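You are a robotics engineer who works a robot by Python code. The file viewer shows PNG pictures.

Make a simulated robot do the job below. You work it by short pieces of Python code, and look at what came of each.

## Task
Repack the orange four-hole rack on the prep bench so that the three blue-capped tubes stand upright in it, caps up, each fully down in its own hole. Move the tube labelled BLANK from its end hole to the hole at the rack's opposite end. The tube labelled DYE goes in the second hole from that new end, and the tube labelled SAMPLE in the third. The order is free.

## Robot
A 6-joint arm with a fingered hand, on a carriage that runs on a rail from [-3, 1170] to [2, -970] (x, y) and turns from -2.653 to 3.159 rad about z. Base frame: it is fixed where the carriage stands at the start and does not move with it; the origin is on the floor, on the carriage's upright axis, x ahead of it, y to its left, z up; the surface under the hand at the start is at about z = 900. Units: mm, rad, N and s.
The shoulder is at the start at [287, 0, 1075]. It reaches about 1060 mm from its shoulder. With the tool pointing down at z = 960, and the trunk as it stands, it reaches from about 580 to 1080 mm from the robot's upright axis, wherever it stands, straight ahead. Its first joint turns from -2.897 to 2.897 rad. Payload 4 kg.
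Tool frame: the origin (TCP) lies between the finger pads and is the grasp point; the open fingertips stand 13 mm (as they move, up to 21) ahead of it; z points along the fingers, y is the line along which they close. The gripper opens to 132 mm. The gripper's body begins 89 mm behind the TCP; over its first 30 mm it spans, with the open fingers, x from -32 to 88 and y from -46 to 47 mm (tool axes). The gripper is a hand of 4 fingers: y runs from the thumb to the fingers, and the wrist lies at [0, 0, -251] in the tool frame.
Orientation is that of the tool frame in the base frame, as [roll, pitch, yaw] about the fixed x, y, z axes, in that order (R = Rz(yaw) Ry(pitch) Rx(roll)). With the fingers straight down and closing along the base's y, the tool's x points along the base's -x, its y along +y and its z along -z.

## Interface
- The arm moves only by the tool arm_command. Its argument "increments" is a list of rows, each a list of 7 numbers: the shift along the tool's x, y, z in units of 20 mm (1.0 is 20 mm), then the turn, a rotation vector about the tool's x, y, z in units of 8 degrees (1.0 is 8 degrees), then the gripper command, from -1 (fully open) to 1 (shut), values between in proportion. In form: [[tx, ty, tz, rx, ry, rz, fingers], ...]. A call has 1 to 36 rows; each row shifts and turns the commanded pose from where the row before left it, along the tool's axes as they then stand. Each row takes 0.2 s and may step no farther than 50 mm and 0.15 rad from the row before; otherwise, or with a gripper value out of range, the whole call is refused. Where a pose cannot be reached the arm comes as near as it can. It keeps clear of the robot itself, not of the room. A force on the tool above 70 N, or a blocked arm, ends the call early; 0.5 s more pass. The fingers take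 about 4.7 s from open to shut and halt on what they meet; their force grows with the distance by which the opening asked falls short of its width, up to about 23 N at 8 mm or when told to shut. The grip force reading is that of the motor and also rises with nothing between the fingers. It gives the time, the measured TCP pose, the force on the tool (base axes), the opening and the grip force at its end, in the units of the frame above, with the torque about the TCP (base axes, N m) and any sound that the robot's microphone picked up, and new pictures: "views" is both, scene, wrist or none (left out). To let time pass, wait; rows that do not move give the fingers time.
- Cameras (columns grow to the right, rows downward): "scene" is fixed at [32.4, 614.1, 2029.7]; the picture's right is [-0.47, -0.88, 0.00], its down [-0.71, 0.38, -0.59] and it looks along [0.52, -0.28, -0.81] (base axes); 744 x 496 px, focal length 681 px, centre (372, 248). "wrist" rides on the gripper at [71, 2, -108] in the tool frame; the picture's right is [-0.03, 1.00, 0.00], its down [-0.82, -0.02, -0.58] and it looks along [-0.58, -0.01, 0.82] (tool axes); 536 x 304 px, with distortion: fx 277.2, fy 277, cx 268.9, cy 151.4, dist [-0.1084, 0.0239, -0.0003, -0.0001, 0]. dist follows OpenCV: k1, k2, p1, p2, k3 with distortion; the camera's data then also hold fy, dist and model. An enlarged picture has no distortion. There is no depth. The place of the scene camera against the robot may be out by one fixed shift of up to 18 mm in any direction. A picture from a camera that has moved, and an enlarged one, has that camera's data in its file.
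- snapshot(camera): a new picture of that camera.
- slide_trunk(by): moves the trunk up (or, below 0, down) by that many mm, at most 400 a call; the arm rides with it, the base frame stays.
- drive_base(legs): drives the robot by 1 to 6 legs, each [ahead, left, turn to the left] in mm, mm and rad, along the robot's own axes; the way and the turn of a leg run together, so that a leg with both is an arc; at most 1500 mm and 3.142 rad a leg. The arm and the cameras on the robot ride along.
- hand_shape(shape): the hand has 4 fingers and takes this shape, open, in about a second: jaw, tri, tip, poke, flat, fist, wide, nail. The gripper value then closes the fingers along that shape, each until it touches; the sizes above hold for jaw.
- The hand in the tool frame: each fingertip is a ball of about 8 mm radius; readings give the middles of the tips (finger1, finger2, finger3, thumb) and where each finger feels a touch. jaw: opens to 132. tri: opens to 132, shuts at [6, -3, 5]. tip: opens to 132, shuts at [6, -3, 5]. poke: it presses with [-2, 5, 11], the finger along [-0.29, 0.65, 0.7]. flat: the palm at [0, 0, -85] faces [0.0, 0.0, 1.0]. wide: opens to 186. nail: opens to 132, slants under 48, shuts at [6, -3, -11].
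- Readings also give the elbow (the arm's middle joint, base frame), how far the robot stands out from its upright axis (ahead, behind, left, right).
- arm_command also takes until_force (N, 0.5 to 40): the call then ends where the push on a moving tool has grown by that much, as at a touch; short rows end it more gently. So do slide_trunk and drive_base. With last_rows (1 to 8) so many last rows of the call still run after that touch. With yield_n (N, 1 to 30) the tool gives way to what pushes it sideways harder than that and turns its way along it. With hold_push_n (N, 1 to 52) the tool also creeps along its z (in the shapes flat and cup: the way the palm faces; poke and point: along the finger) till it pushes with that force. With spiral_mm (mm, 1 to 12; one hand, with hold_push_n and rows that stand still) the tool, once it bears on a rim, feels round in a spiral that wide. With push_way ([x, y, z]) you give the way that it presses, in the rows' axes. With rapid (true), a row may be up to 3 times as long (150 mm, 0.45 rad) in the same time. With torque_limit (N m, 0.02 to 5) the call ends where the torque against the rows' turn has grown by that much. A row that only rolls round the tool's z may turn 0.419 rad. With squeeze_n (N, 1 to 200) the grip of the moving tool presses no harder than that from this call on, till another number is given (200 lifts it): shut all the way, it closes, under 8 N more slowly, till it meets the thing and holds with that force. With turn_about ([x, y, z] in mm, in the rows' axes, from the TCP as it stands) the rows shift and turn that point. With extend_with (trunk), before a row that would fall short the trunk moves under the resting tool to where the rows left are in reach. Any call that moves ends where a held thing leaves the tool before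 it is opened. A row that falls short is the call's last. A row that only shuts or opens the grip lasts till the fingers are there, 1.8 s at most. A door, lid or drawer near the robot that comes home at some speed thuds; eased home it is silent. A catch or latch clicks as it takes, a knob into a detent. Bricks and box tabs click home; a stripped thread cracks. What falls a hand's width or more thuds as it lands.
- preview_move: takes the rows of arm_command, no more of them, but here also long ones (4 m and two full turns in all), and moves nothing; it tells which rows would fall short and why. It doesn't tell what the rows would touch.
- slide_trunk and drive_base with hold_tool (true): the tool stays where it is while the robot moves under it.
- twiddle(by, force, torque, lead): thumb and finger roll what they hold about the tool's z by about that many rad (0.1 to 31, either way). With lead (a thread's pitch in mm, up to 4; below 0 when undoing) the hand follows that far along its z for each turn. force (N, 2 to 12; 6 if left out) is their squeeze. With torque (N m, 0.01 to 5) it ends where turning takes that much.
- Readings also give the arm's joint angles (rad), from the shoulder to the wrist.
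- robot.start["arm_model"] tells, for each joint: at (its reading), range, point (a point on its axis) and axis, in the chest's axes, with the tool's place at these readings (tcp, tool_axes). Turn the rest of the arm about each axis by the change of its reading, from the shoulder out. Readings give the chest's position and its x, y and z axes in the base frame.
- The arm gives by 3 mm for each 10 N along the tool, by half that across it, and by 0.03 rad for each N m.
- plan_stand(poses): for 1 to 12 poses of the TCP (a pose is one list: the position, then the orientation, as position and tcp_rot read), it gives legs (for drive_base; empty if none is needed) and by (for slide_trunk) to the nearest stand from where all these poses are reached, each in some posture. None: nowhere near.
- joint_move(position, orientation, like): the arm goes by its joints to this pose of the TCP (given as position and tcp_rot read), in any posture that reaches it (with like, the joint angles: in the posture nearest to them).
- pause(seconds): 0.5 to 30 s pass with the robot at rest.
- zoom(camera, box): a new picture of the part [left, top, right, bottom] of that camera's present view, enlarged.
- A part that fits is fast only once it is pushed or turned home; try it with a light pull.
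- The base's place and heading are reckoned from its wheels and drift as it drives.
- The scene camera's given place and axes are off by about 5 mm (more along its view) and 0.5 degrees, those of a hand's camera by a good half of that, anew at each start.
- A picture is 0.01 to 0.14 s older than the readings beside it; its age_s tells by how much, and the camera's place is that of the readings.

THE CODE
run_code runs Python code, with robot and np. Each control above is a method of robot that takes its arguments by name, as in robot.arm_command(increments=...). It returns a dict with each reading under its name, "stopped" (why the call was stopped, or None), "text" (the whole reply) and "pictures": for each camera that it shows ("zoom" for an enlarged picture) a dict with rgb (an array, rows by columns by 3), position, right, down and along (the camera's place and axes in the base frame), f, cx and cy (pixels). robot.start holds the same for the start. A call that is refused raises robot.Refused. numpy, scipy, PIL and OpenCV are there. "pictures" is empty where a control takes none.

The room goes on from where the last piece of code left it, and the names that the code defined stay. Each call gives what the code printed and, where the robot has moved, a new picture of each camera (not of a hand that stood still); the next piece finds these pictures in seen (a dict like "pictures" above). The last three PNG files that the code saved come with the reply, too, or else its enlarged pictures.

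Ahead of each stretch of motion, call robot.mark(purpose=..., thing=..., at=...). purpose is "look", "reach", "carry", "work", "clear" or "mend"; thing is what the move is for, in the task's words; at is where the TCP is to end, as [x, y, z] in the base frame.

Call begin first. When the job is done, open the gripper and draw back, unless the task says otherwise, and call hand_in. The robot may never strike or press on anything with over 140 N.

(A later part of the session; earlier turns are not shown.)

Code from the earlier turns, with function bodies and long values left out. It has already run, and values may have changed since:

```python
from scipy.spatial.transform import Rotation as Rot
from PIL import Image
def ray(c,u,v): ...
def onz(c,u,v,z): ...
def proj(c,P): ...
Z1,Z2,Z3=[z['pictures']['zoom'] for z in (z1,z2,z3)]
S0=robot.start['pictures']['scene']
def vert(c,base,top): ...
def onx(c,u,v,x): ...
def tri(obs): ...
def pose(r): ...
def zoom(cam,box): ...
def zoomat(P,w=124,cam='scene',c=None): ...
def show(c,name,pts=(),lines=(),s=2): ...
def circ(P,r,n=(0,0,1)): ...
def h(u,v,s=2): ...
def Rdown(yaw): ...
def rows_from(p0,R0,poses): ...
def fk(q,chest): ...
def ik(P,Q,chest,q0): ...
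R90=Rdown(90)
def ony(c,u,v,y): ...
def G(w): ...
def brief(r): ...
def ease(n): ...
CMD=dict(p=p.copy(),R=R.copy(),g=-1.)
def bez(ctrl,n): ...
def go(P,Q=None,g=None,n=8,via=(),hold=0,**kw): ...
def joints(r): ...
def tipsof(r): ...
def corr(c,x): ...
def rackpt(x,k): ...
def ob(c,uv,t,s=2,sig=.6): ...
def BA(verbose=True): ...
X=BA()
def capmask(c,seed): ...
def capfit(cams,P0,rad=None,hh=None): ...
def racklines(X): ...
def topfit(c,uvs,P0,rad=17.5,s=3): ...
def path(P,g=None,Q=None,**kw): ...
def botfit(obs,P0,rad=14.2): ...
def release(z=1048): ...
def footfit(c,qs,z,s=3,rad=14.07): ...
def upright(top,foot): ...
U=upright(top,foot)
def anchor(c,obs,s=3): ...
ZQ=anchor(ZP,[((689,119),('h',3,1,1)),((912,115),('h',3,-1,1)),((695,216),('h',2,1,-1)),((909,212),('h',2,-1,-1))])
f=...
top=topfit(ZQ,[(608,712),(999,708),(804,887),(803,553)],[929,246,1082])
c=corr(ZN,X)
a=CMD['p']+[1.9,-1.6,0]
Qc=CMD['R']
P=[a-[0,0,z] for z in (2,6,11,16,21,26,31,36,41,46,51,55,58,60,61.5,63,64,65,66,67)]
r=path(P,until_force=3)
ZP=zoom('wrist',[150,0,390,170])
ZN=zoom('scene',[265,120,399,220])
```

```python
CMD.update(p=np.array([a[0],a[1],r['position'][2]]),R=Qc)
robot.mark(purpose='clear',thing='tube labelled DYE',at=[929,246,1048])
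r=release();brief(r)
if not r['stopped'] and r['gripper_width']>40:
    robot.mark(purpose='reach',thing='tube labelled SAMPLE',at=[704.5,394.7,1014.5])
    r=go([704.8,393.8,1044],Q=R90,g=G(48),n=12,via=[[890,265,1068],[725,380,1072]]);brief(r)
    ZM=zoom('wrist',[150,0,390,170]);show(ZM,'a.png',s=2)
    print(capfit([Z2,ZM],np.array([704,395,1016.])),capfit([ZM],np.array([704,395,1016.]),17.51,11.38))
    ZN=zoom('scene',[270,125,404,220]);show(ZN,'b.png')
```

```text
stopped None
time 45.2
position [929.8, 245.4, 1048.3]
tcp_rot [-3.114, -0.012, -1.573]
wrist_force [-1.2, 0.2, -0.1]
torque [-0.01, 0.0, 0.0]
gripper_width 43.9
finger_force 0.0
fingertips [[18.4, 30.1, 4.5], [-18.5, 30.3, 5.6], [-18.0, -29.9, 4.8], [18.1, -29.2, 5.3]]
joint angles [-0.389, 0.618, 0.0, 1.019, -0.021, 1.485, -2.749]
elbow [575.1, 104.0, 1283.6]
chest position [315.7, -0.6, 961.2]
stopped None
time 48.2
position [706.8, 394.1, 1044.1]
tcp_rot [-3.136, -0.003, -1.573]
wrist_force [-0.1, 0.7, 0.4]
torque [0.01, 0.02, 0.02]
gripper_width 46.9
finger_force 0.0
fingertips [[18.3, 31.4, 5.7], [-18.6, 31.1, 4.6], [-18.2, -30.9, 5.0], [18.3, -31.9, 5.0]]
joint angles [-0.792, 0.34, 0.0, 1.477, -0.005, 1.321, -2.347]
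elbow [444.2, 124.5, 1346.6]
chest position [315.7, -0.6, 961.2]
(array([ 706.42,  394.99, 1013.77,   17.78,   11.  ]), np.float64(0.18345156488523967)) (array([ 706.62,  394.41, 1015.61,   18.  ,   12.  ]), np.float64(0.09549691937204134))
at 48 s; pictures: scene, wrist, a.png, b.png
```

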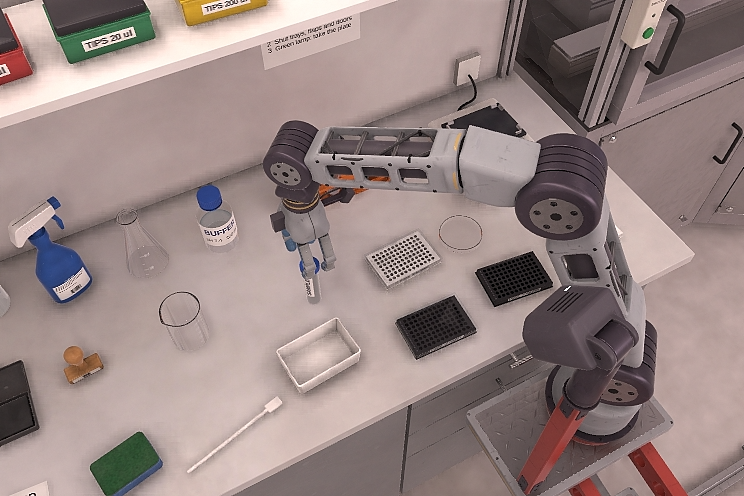

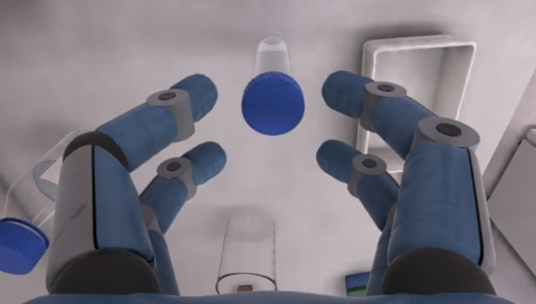

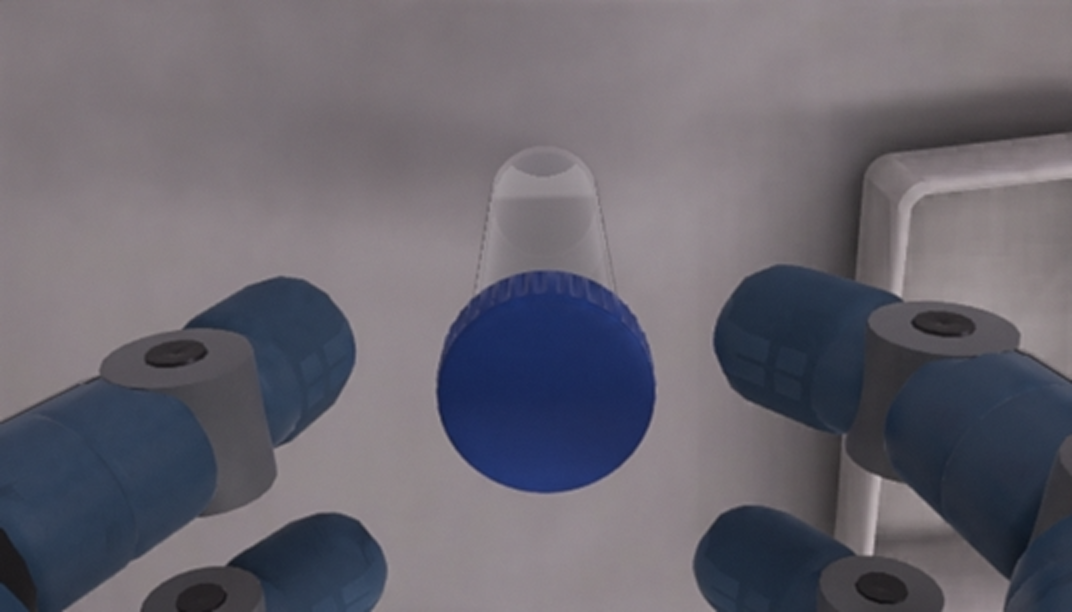

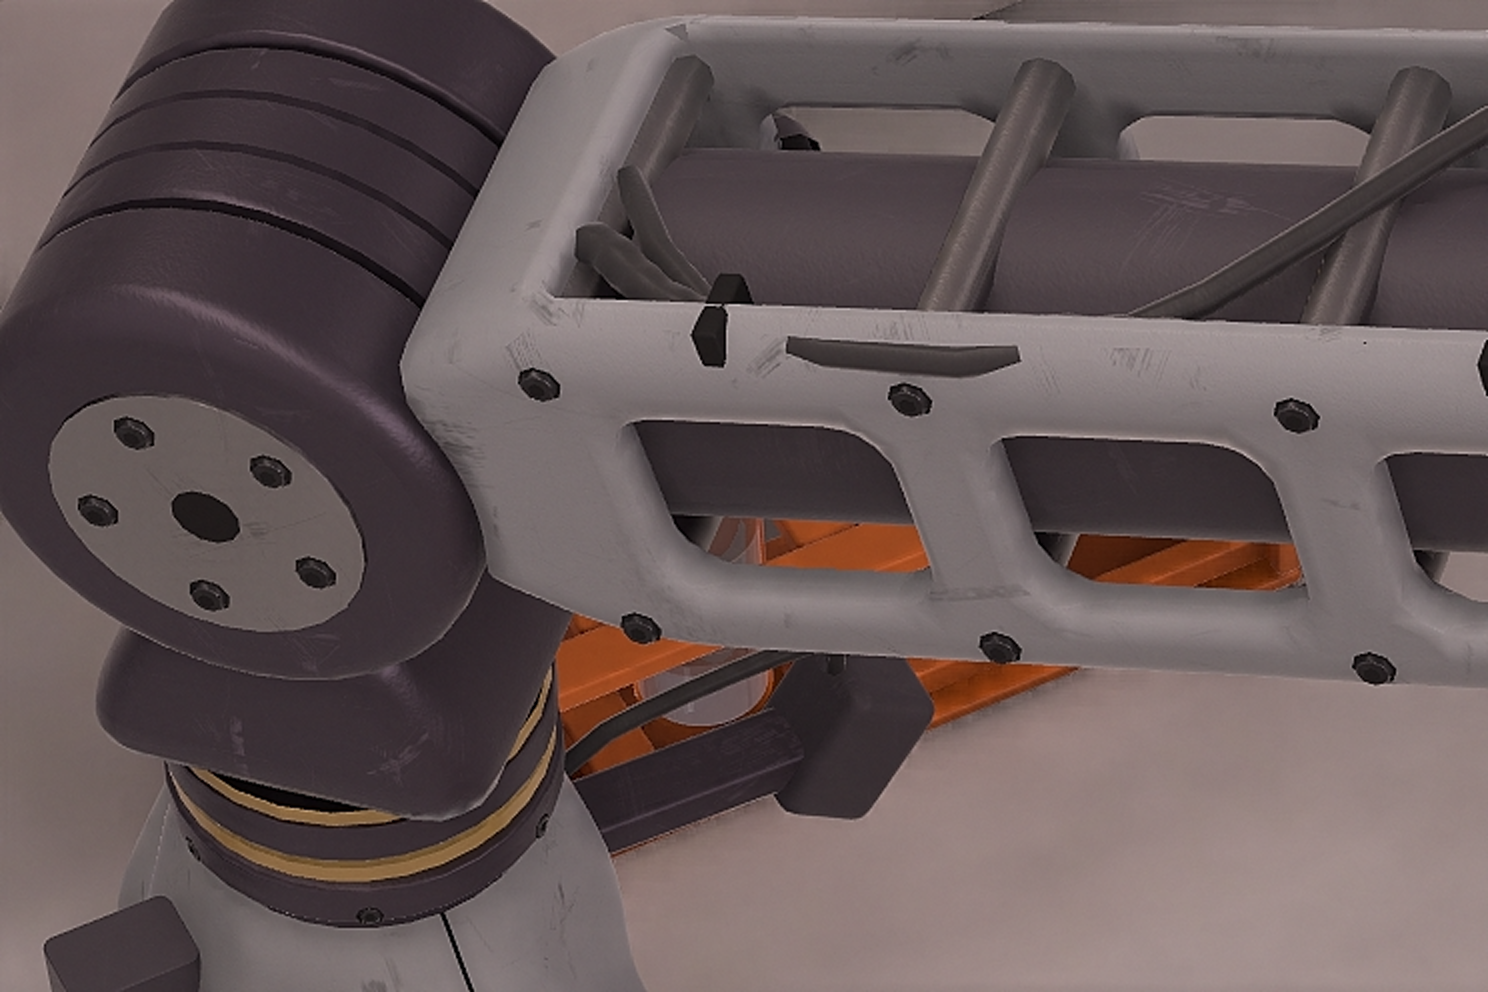

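```python
robot.mark(purpose='reach',thing='tube labelled SAMPLE',at=[706.6,394.6,1014])
r=go([704.6,394.3,1013.8],g=G(36),n=6);brief(r)
if not r['stopped'] and np.linalg.norm(np.array(r['position'])-[706.6,394.6,1014])<1.8:
    r=go(CMD['p'],g=G(12.5),n=4,hold=2,squeeze_n=10);print(r['text'])
ZP=zoom('wrist',[150,0,390,170]);show(ZP,'a.png',s=3)
```

```text
stopped None
time 49.9
position [705.8, 394.7, 1014.7]
tcp_rot [-3.136, -0.001, -1.573]
wrist_force [-1.1, -0.5, 0.3]
torque [-0.04, -0.02, 0.01]
gripper_width 35.4
finger_force 0.0
fingertips [[17.9, 24.8, 4.3], [-18.2, 24.6, 5.8], [-18.7, -24.7, 4.9], [18.5, -26.1, 5.4]]
joint angles [-0.792, 0.354, 0.0, 1.536, -0.003, 1.25, -2.346]
elbow [445.8, 132.1, 1345.9]
chest position [315.7, -0.6, 961.2]
time: 52.1
position: [705.7, 394.7, 1014.7]
tcp_rot: [-3.136, -0.001, -1.573]
wrist_force: [0.4, 0.1, -0.4]
mean force: [-0.08, -0.13, -0.03]
torque: [0.02, 0.0, -0.01]
gripper_width: 17.2
finger_force: 7.1
shape: jaw
fingertips: [[17.9, 14.6, 3.8], [-18.3, 14.1, 3.6], [-18.7, -14.4, 4.4], [18.5, -14.7, 4.0]]
touch: [[13.1, 11.2, 4.2], [-15.4, 10.1, 3.6], [-12.4, -12.0, 3.5], [15.3, -11.3, 3.2]]
joint angles: [-0.792, 0.354, 0.0, 1.536, -0.003, 1.25, -2.346]
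elbow: [445.8, 132.1, 1345.9]
joints allow a turn about the tool's z of: [5.236, -0.524]
trunk travel left (down, up): [-276.0, 352.0]
robot x, y, heading: [-0.4, 0.2, 0.002]
stands out: [764.0, 300.0, 1400.0, 1200.0]
chest position: [315.7, -0.6, 961.2]
chest axes: [[1.0, 0.0, 0.0], [0.0, 1.0, 0.0], [0.0, 0.0, 1.0]]
at 52 s; pictures: scene, wrist, a.png
```

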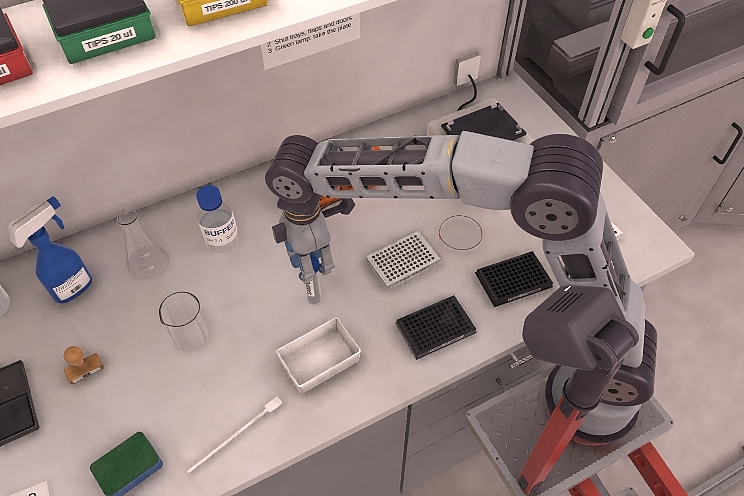

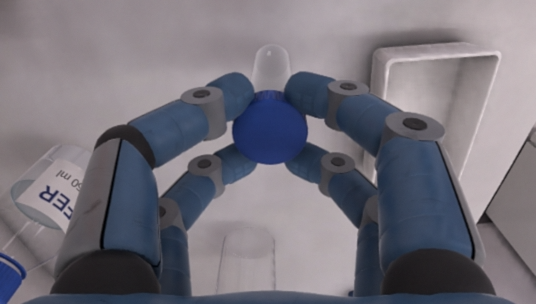

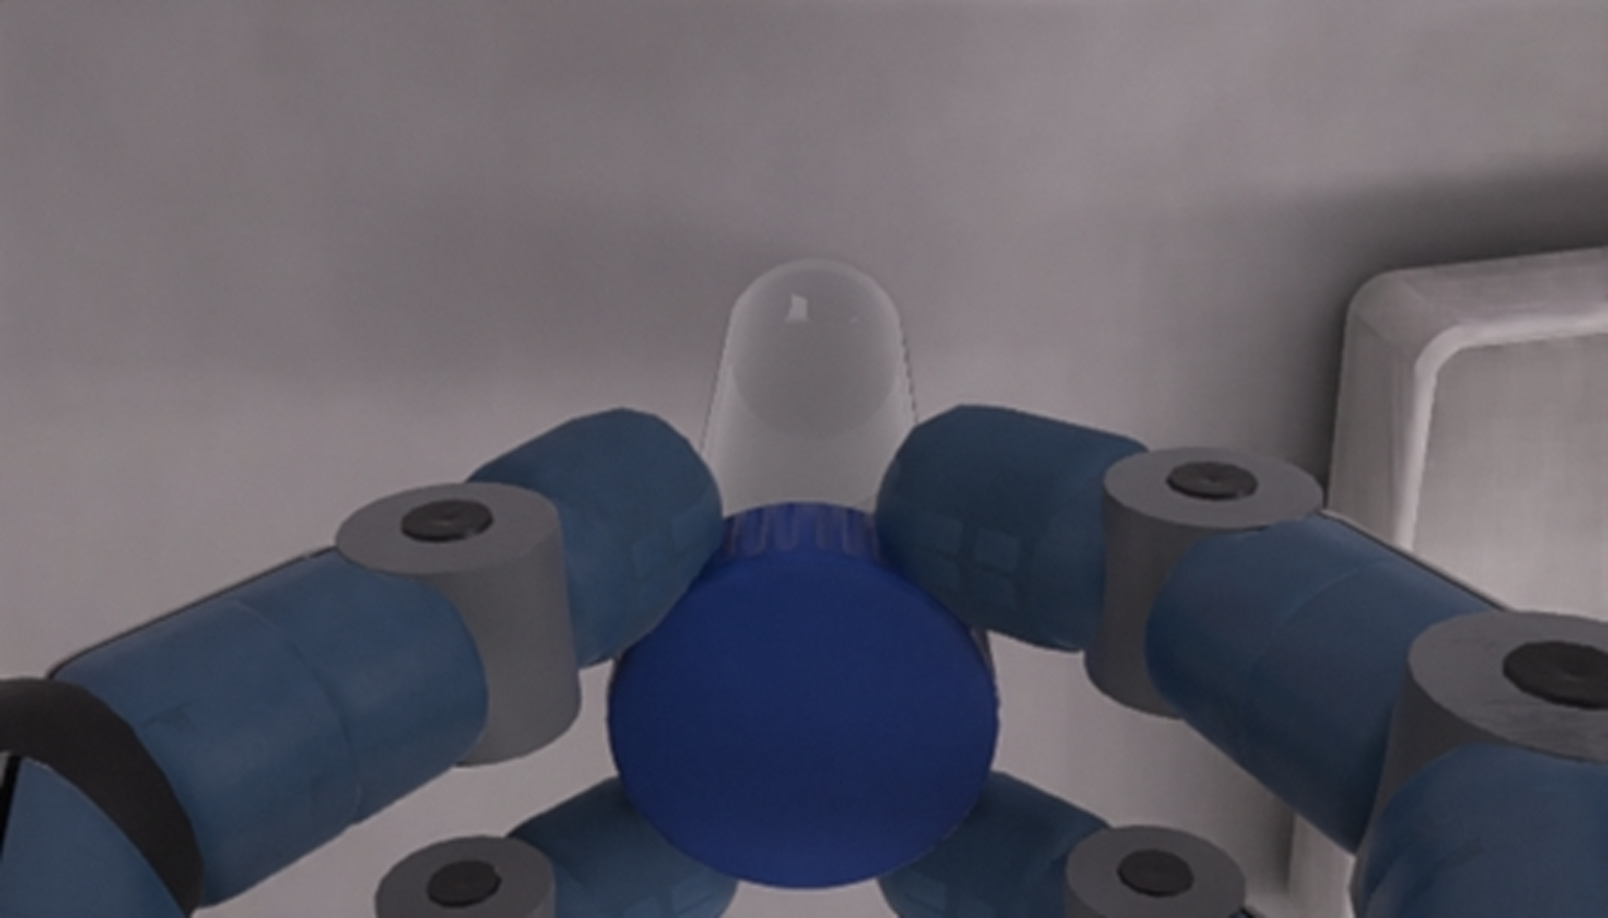

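```python
top=topfit(ZP,[(608,712),(998,708),(805,889),(803,555)],[706,394,1016])
foot=footfit(ZP,[(816,256),(762,274),(730,316),(872,274),(901,317)],top[2]-116)
pm,Rm=pose(r);print(top,foot)
U=Rot.from_rotvec(.8*Rot.from_matrix(upright(top,foot)).as_rotvec()).as_matrix();print(np.degrees(Rot.from_matrix(U).as_rotvec()))
H3=rackpt(X,('h',3,0,0))+[.5,0,0]
goal=H3+[0,0,10]-U@(foot-pm);print(goal)
a=CMD['p'].copy();gc=goal-[.5,.3,.5]
P=[a+[0,0,z] for z in (3,9,18)]
P+=list(bez([P[-1],a+[5,-10,70],[780,270,1080],[830,gc[1],1081],gc],18))
P=np.array(P)
cl=[np.linalg.norm(P[:,:2]-o,axis=1).min()-18-14.2 for o in [(929,246),(928,294)]];print(cl,P[P[:,0]>860])
assert min(cl)>12 and P[P[:,0]>860][:,2].min()>1076
robot.mark(purpose='carry',thing='tube labelled SAMPLE',at=[float(goal[0]),float(goal[1]),1018])
r=path(list(P),Q=U@R90);print(r['text'])
ZP=zoom('wrist',[150,0,390,170]);show(corr(ZP,X),'a.png',s=3)
ZN=zoom('scene',[275,110,399,210]);show(corr(ZN,X),'b.png')
```

```text
[ 706.01  391.64 1017.49] [704.67 392.44 901.49]
[-0.31 -0.53  0.  ]
[ 929.16  201.27 1079.34]
[np.float64(12.826897638059297), np.float64(60.827911354710466)] [[ 877.53  209.09 1079.75]
 [ 894.25  204.48 1079.5 ]
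 [ 908.79  202.09 1079.24]
 [ 920.45  201.16 1079.01]
 [ 928.66  200.97 1078.84]]
time: 56.8
position: [929.2, 199.7, 1079.6]
tcp_rot: [-3.127, -0.005, -1.571]
wrist_force: [-0.1, 0.2, -0.3]
torque: [0.01, -0.02, -0.01]
gripper_width: 17.1
finger_force: 7.1
shape: jaw
fingertips: [[17.9, 14.6, 3.8], [-18.1, 13.4, 4.2], [-18.5, -15.1, 5.5], [18.5, -14.7, 4.0]]
touch: [[12.9, 10.5, 4.2], [-14.7, 10.0, 3.8], [-14.4, -11.6, 4.9], [15.5, -10.5, 4.1]]
joint angles: [-0.321, 0.576, 0.0, 1.007, -0.01, 1.546, -2.819]
elbow: [567.9, 84.9, 1293.8]
joints allow a turn about the tool's z of: [5.76, -0.175]
trunk travel left (down, up): [-276.0, 352.0]
robot x, y, heading: [-0.4, 0.2, 0.002]
stands out: [986.0, 300.0, 1400.0, 1200.0]
chest position: [315.7, -0.6, 961.2]
chest axes: [[1.0, 0.0, 0.0], [0.0, 1.0, 0.0], [0.0, 0.0, 1.0]]
at 57 s; pictures: scene, wrist, a.png, b.png
```

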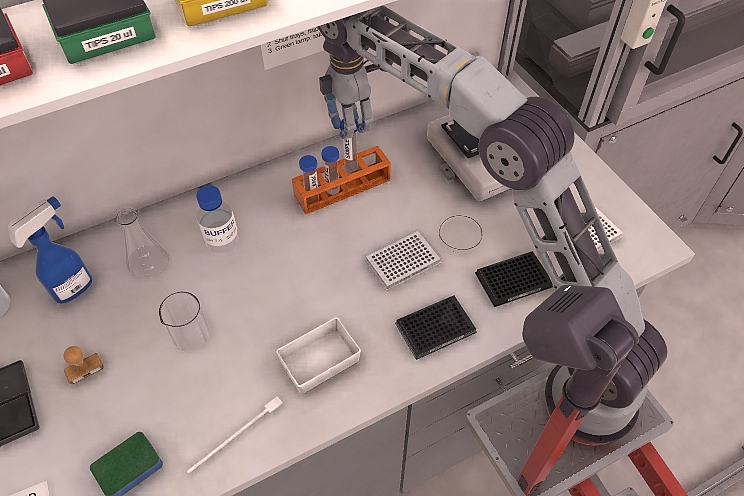

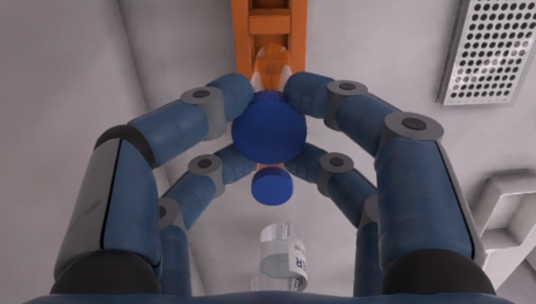

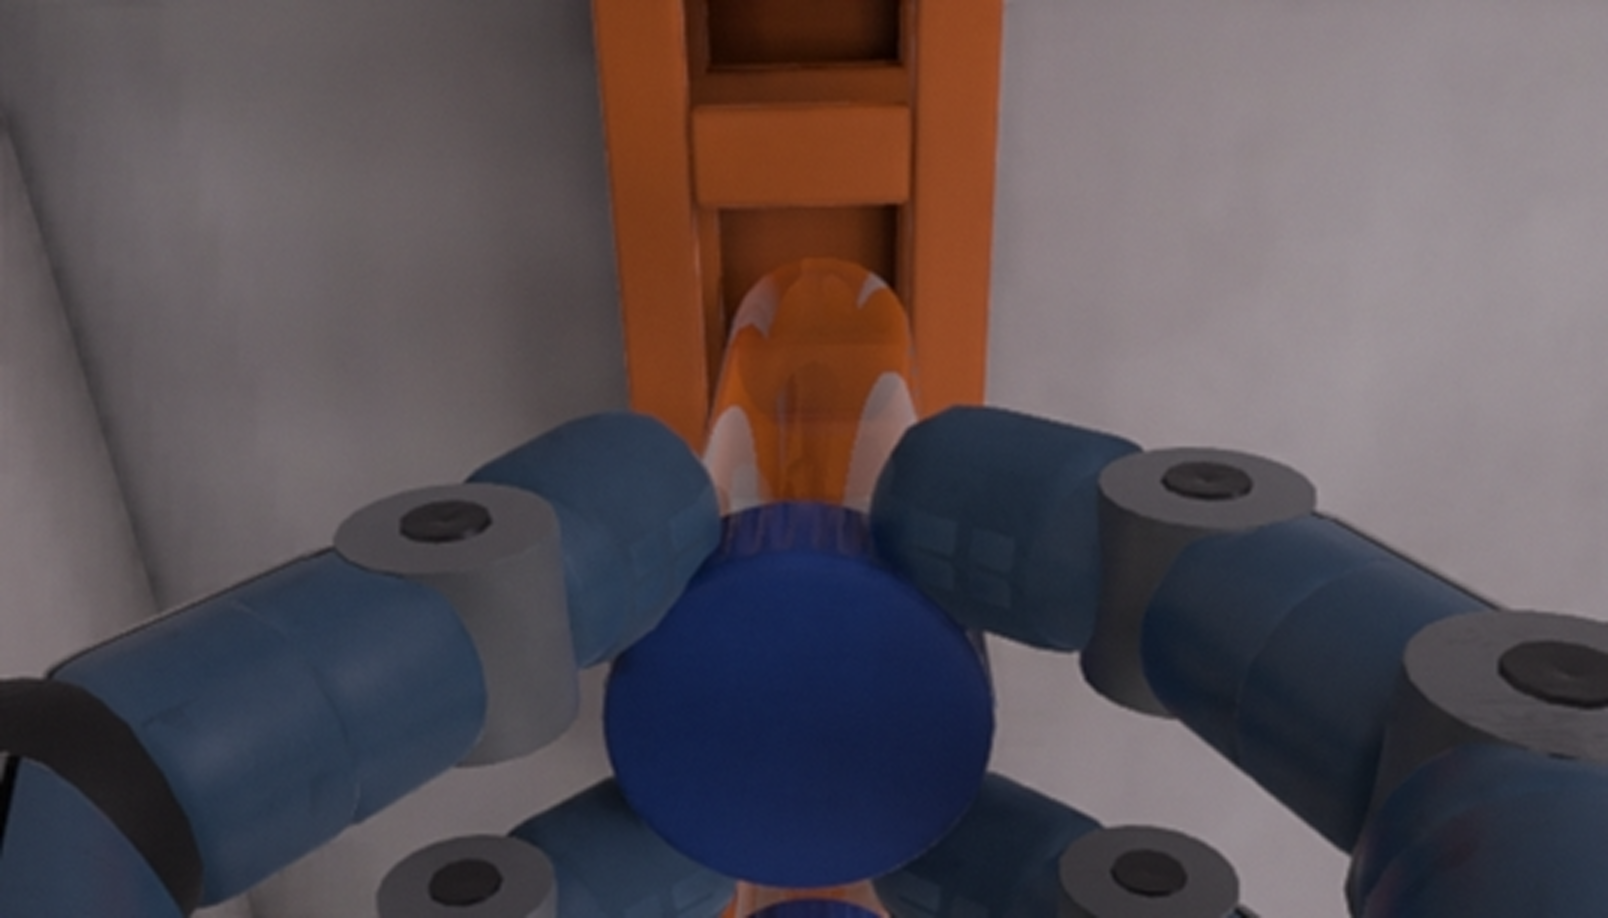

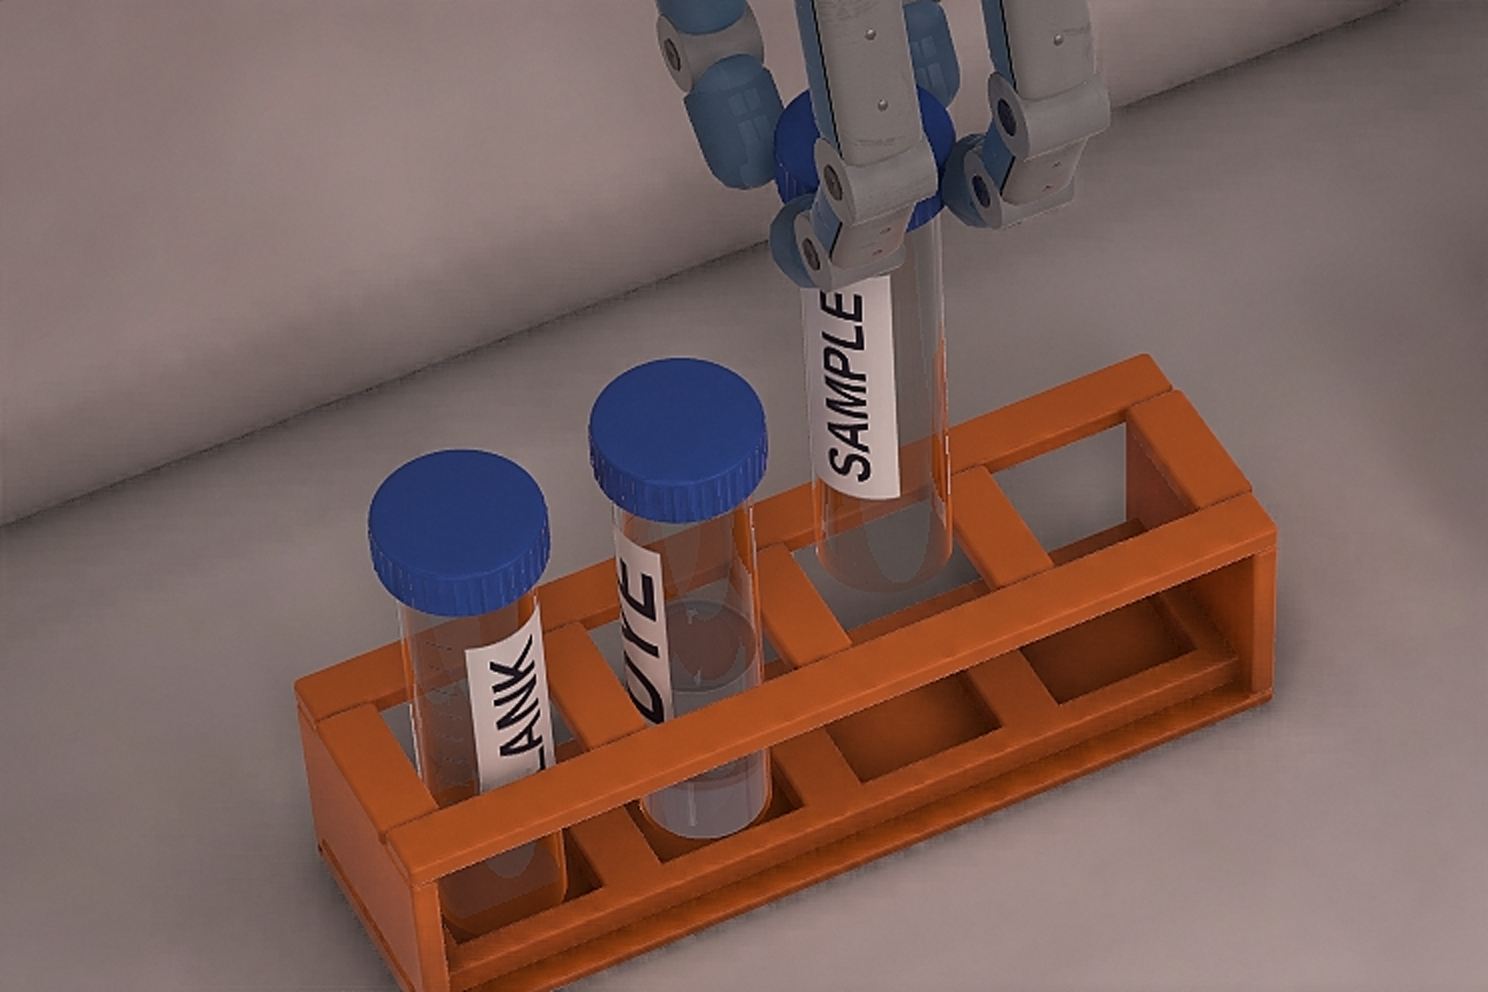

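```python
ZQ=anchor(ZP,[((692,111),('h',4,1,1)),((914,108),('h',4,-1,1)),((698,209),('h',3,1,-1)),((911,204),('h',3,-1,-1))])
f=botfit([(ZQ,3,[(822,256),(767,275),(735,318),(879,275),(909,318)]),(ZN,2,[(815,543),(840,580),(885,593),(930,576),(952,538)])],[929,198,966]);print(f)
top=topfit(ZQ,[(604,712),(994,708),(800,888),(799,553)],[929,198,1082]);print(top,rackpt(X,('h',3,0,0)))
```

```text
shift [ 0.03 -0.08  0.  ]
(array([926.36, 200.88, 967.13,  14.58]), array([ 0.21,  0.03, -0.08,  0.31,  0.14,  0.06, -0.13,  0.34, -0.5 , -0.3 ,  0.19]))
[ 927.78  199.74 1083.54] [928.68 198.39 956.14]
at 57 s; pictures: none, as the robot has not moved
```

```python
a=CMD['p']+[1.8,-2.1,0];Qc=CMD['R']
P=[a-[0,0,z] for z in (2,6,11,16,21,26,31,36,41,46,51,55,58,60,61.5,63,64,65,66,67)]
r=path(P,until_force=3);print(r['text'])
ZN=zoom('scene',[265,120,399,220]);show(corr(ZN,X),'b.png',(),[circ([928.7,198.4,904.4],14.2)]+racklines(X)[3:4])
```

```text
time: 61.0
position: [932.0, 199.7, 1018.9]
tcp_rot: [-3.125, -0.005, -1.571]
wrist_force: [-0.6, 0.0, 1.6]
torque: [0.01, 0.0, 0.01]
gripper_width: 16.1
finger_force: 8.2
shape: jaw
fingertips: [[17.9, 11.6, 3.5], [-18.1, 13.4, 4.2], [-18.5, -15.1, 5.5], [18.3, -13.9, 5.1]]
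touch: [[14.6, 9.7, 3.4], [-14.0, 9.2, 4.1], [-13.8, -12.3, 5.1], [15.6, -11.3, 4.3]]
joint angles: [-0.316, 0.583, 0.0, 1.159, -0.01, 1.386, -2.822]
elbow: [568.0, 81.4, 1294.3]
joints allow a turn about the tool's z of: [5.76, -0.175]
trunk travel left (down, up): [-276.0, 352.0]
robot x, y, heading: [-0.4, 0.2, 0.002]
stands out: [990.0, 300.0, 1400.0, 1200.0]
chest position: [315.7, -0.6, 961.2]
chest axes: [[1.0, 0.0, 0.0], [0.0, 1.0, 0.0], [0.0, 0.0, 1.0]]
stopped in row 18: the force on the tool changed by as much as was asked; the commanded pose now lies on the row's line, as far along as the tool got
at 61 s; pictures: scene, wrist, b.png
```

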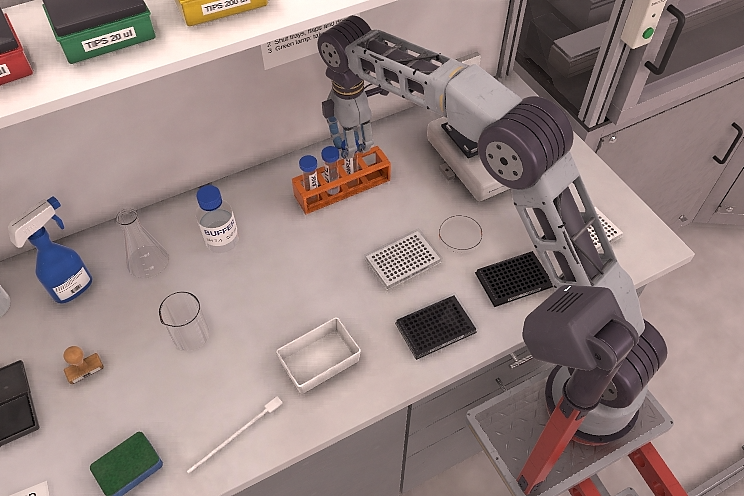

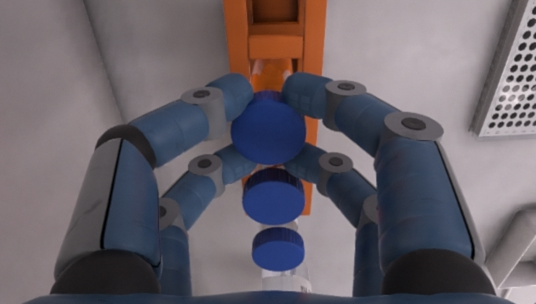

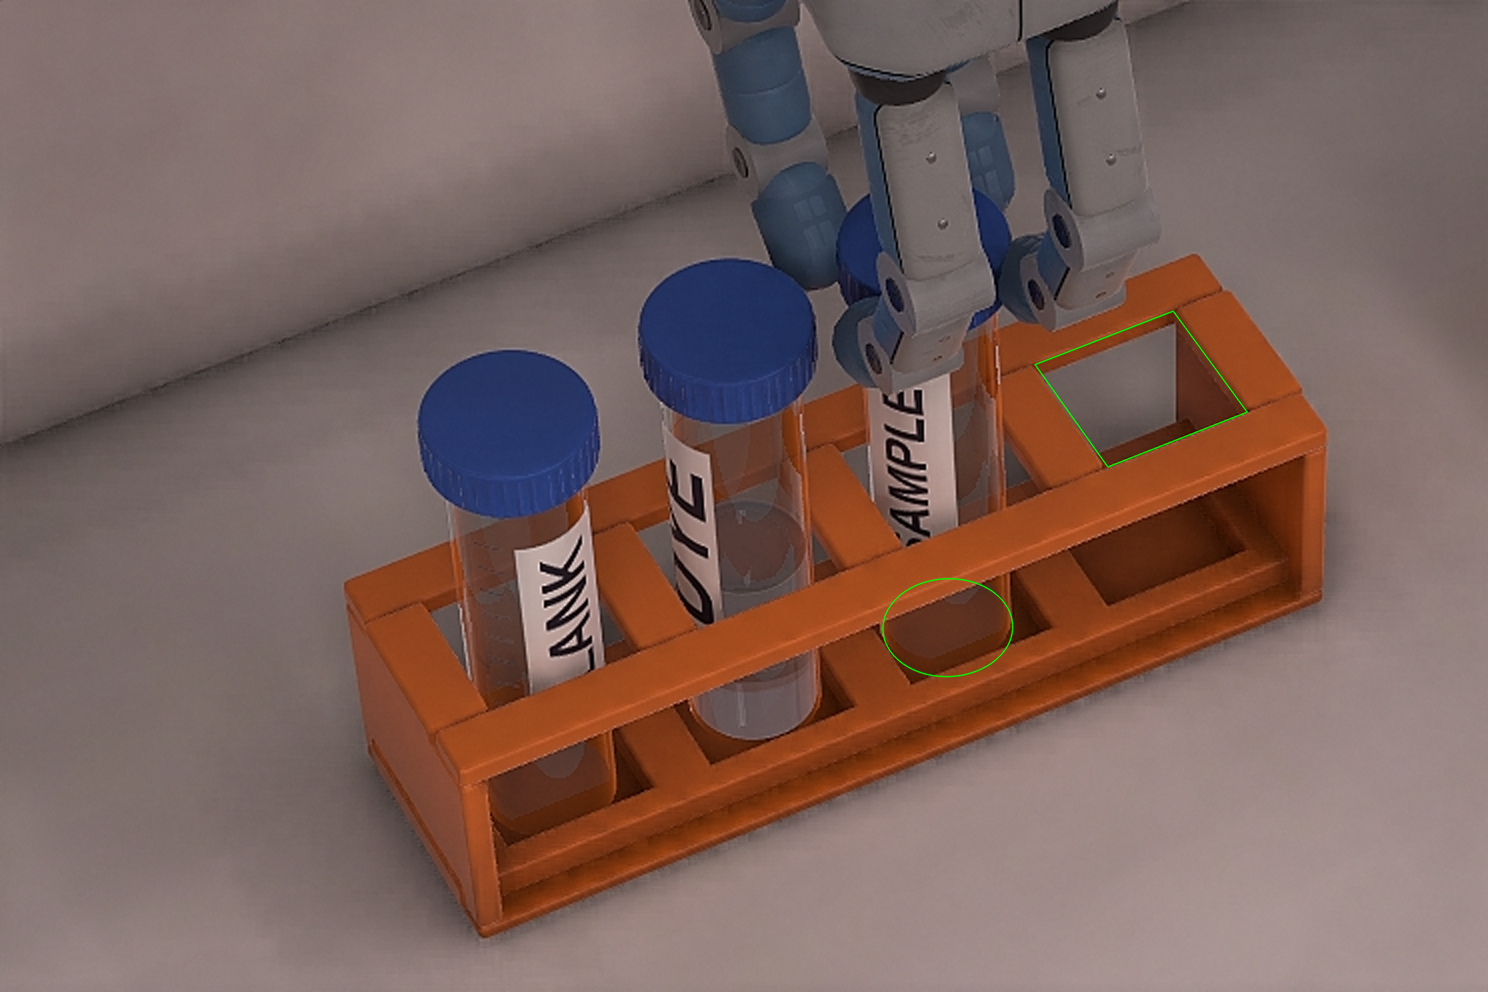

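```python
CMD.update(p=np.array([a[0],a[1],r['position'][2]]),R=Qc)
robot.mark(purpose='clear',thing='tube labelled SAMPLE',at=[770,120,1075])
r=release();brief(r)
ZM=zoom('wrist',[120,40,420,260])
if not r['stopped'] and r['gripper_width']>40:
    r=go([770,120,1075],Q=R90,g=G(110),n=12,via=[[900,185,1068]]);brief(r)
ZN=zoom('scene',[275,125,409,220]);show(corr(ZN,X),'b.png',(),[circ(rackpt(X,('h',i,0,0))*[1,1,0]+[0,0,1020.4],17.5) for i in (1,2,3)]+racklines(X)[3:4])
for i in (2,3): print(i,capfit([ZN,ZM],rackpt(X,('h',i,0,0))*[1,1,0]+[0,0,1020.4],17.51,11.38))
S1=robot.snapshot(camera='scene')['pictures']['scene']
Image.fromarray(np.clip(np.abs(S1['rgb'].astype(int)-S0['rgb'])*3,0,255).astype(np.uint8)).save('d.png')
```

```text
stopped None
time 64.6
position [932.5, 198.5, 1047.0]
tcp_rot [-3.127, -0.005, -1.571]
wrist_force [-0.4, 0.0, -0.3]
torque [0.01, -0.01, 0.02]
gripper_width 44.0
finger_force 0.1
fingertips [[17.4, 29.6, 4.7], [-17.9, 30.4, 5.5], [-17.8, -29.5, 5.7], [19.4, -29.8, 5.2]]
joint angles [-0.314, 0.581, 0.0, 1.084, -0.01, 1.464, -2.824]
elbow [569.7, 81.2, 1293.6]
chest position [315.7, -0.6, 961.2]
stopped None
time 67.4
position [772.6, 119.7, 1073.4]
tcp_rot [-3.141, -0.004, -1.572]
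wrist_force [0.0, -0.6, -0.8]
torque [0.02, 0.02, 0.01]
gripper_width 100.6
finger_force 0.2
fingertips [[18.4, 60.5, 4.6], [-18.3, 61.3, 6.4], [-18.1, -61.4, 4.4], [19.0, -62.1, 5.6]]
joint angles [-0.258, 0.134, 0.0, 1.679, -0.003, 1.326, -2.882]
elbow [412.8, 27.2, 1376.5]
chest position [315.7, -0.6, 961.2]
2 (array([ 932.58,  243.76, 1018.72,   18.  ,   12.  ]), np.float64(0.21541516328061672))
3 (array([ 933.27,  198.21, 1018.51,   18.  ,   12.  ]), np.float64(0.20533145257599383))
at 68 s; pictures: scene, wrist, b.png, d.png
```

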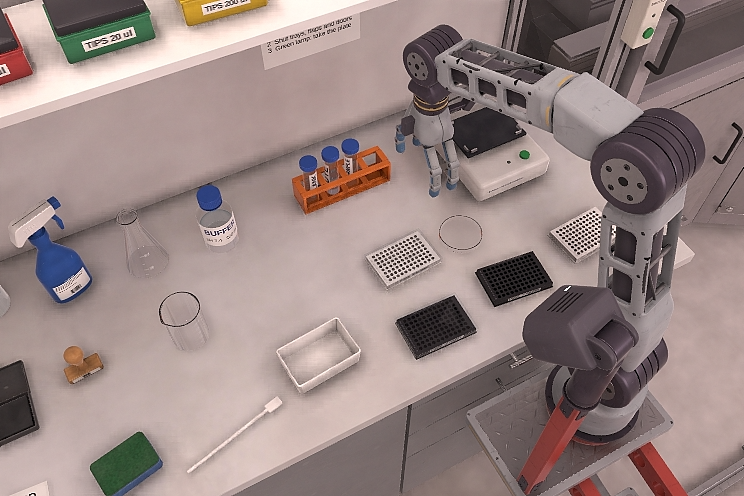

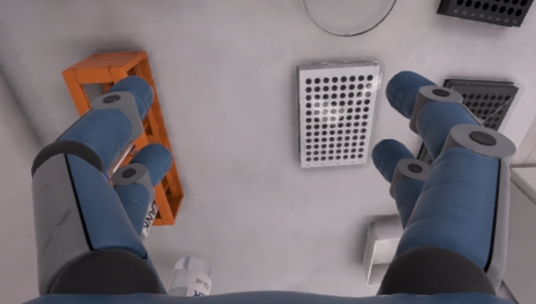

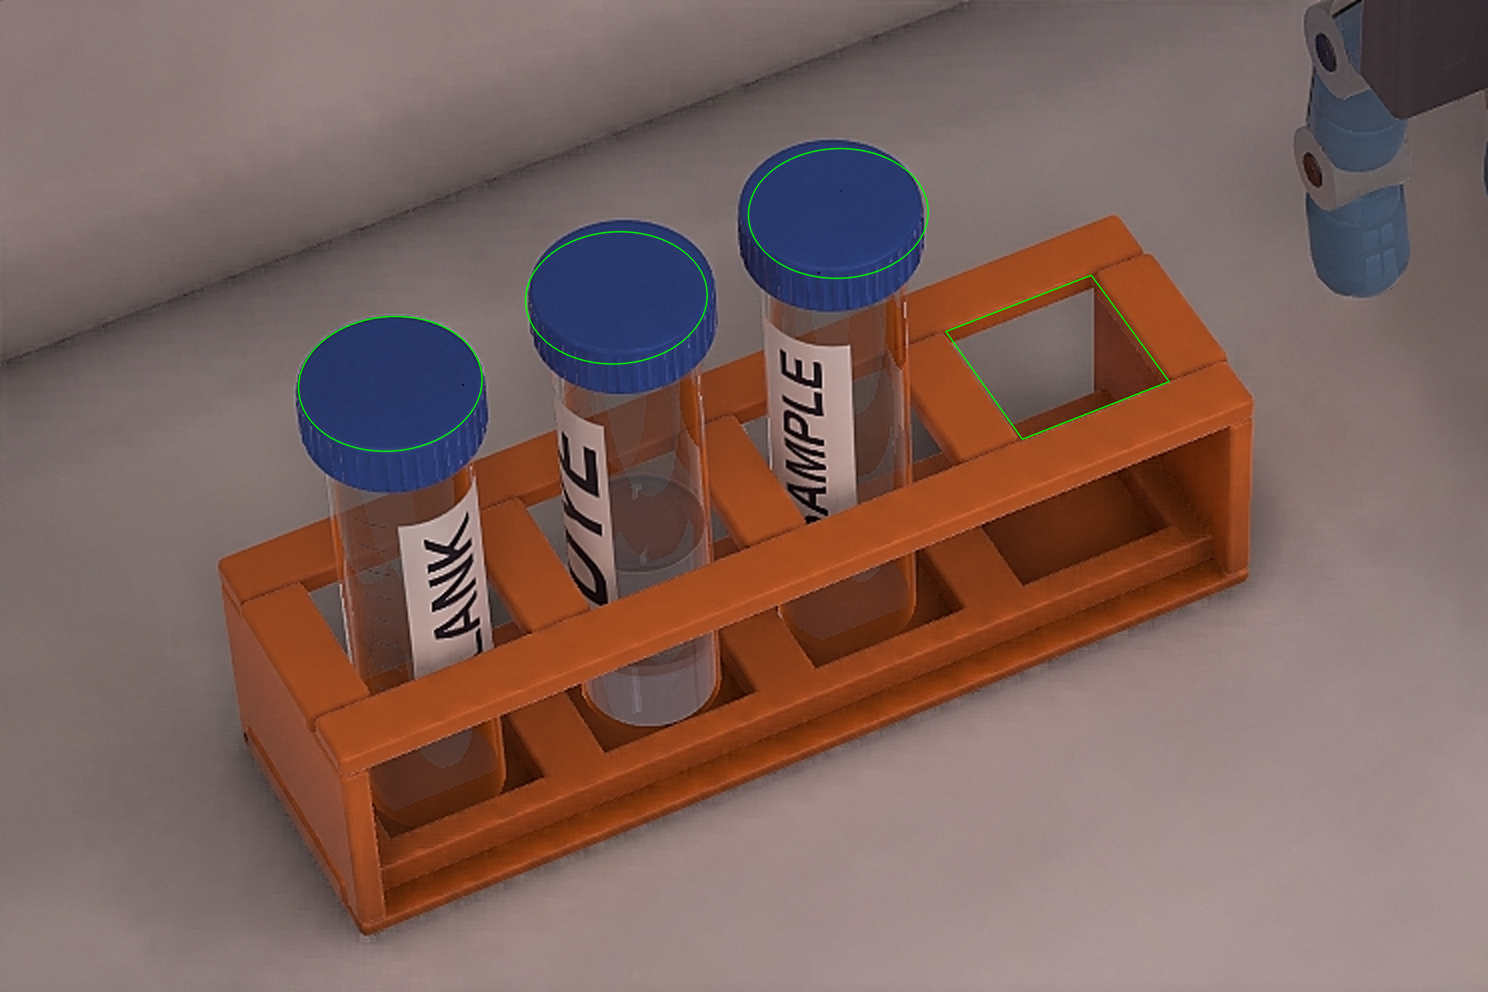

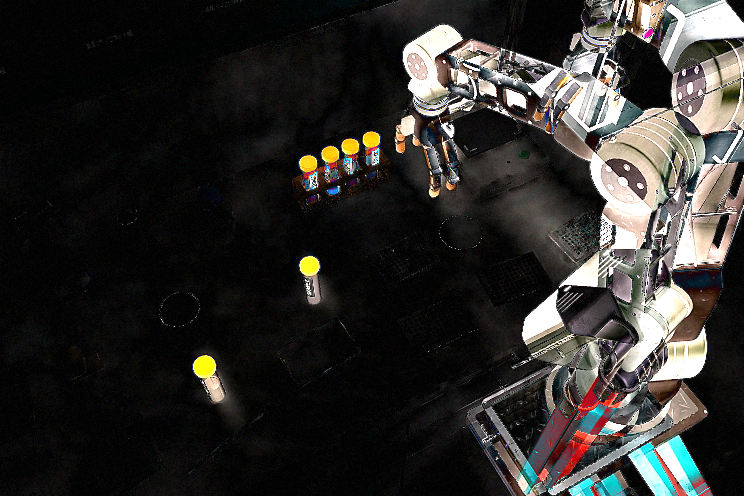

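Request:
hand_in()

```text
Handed in.
```

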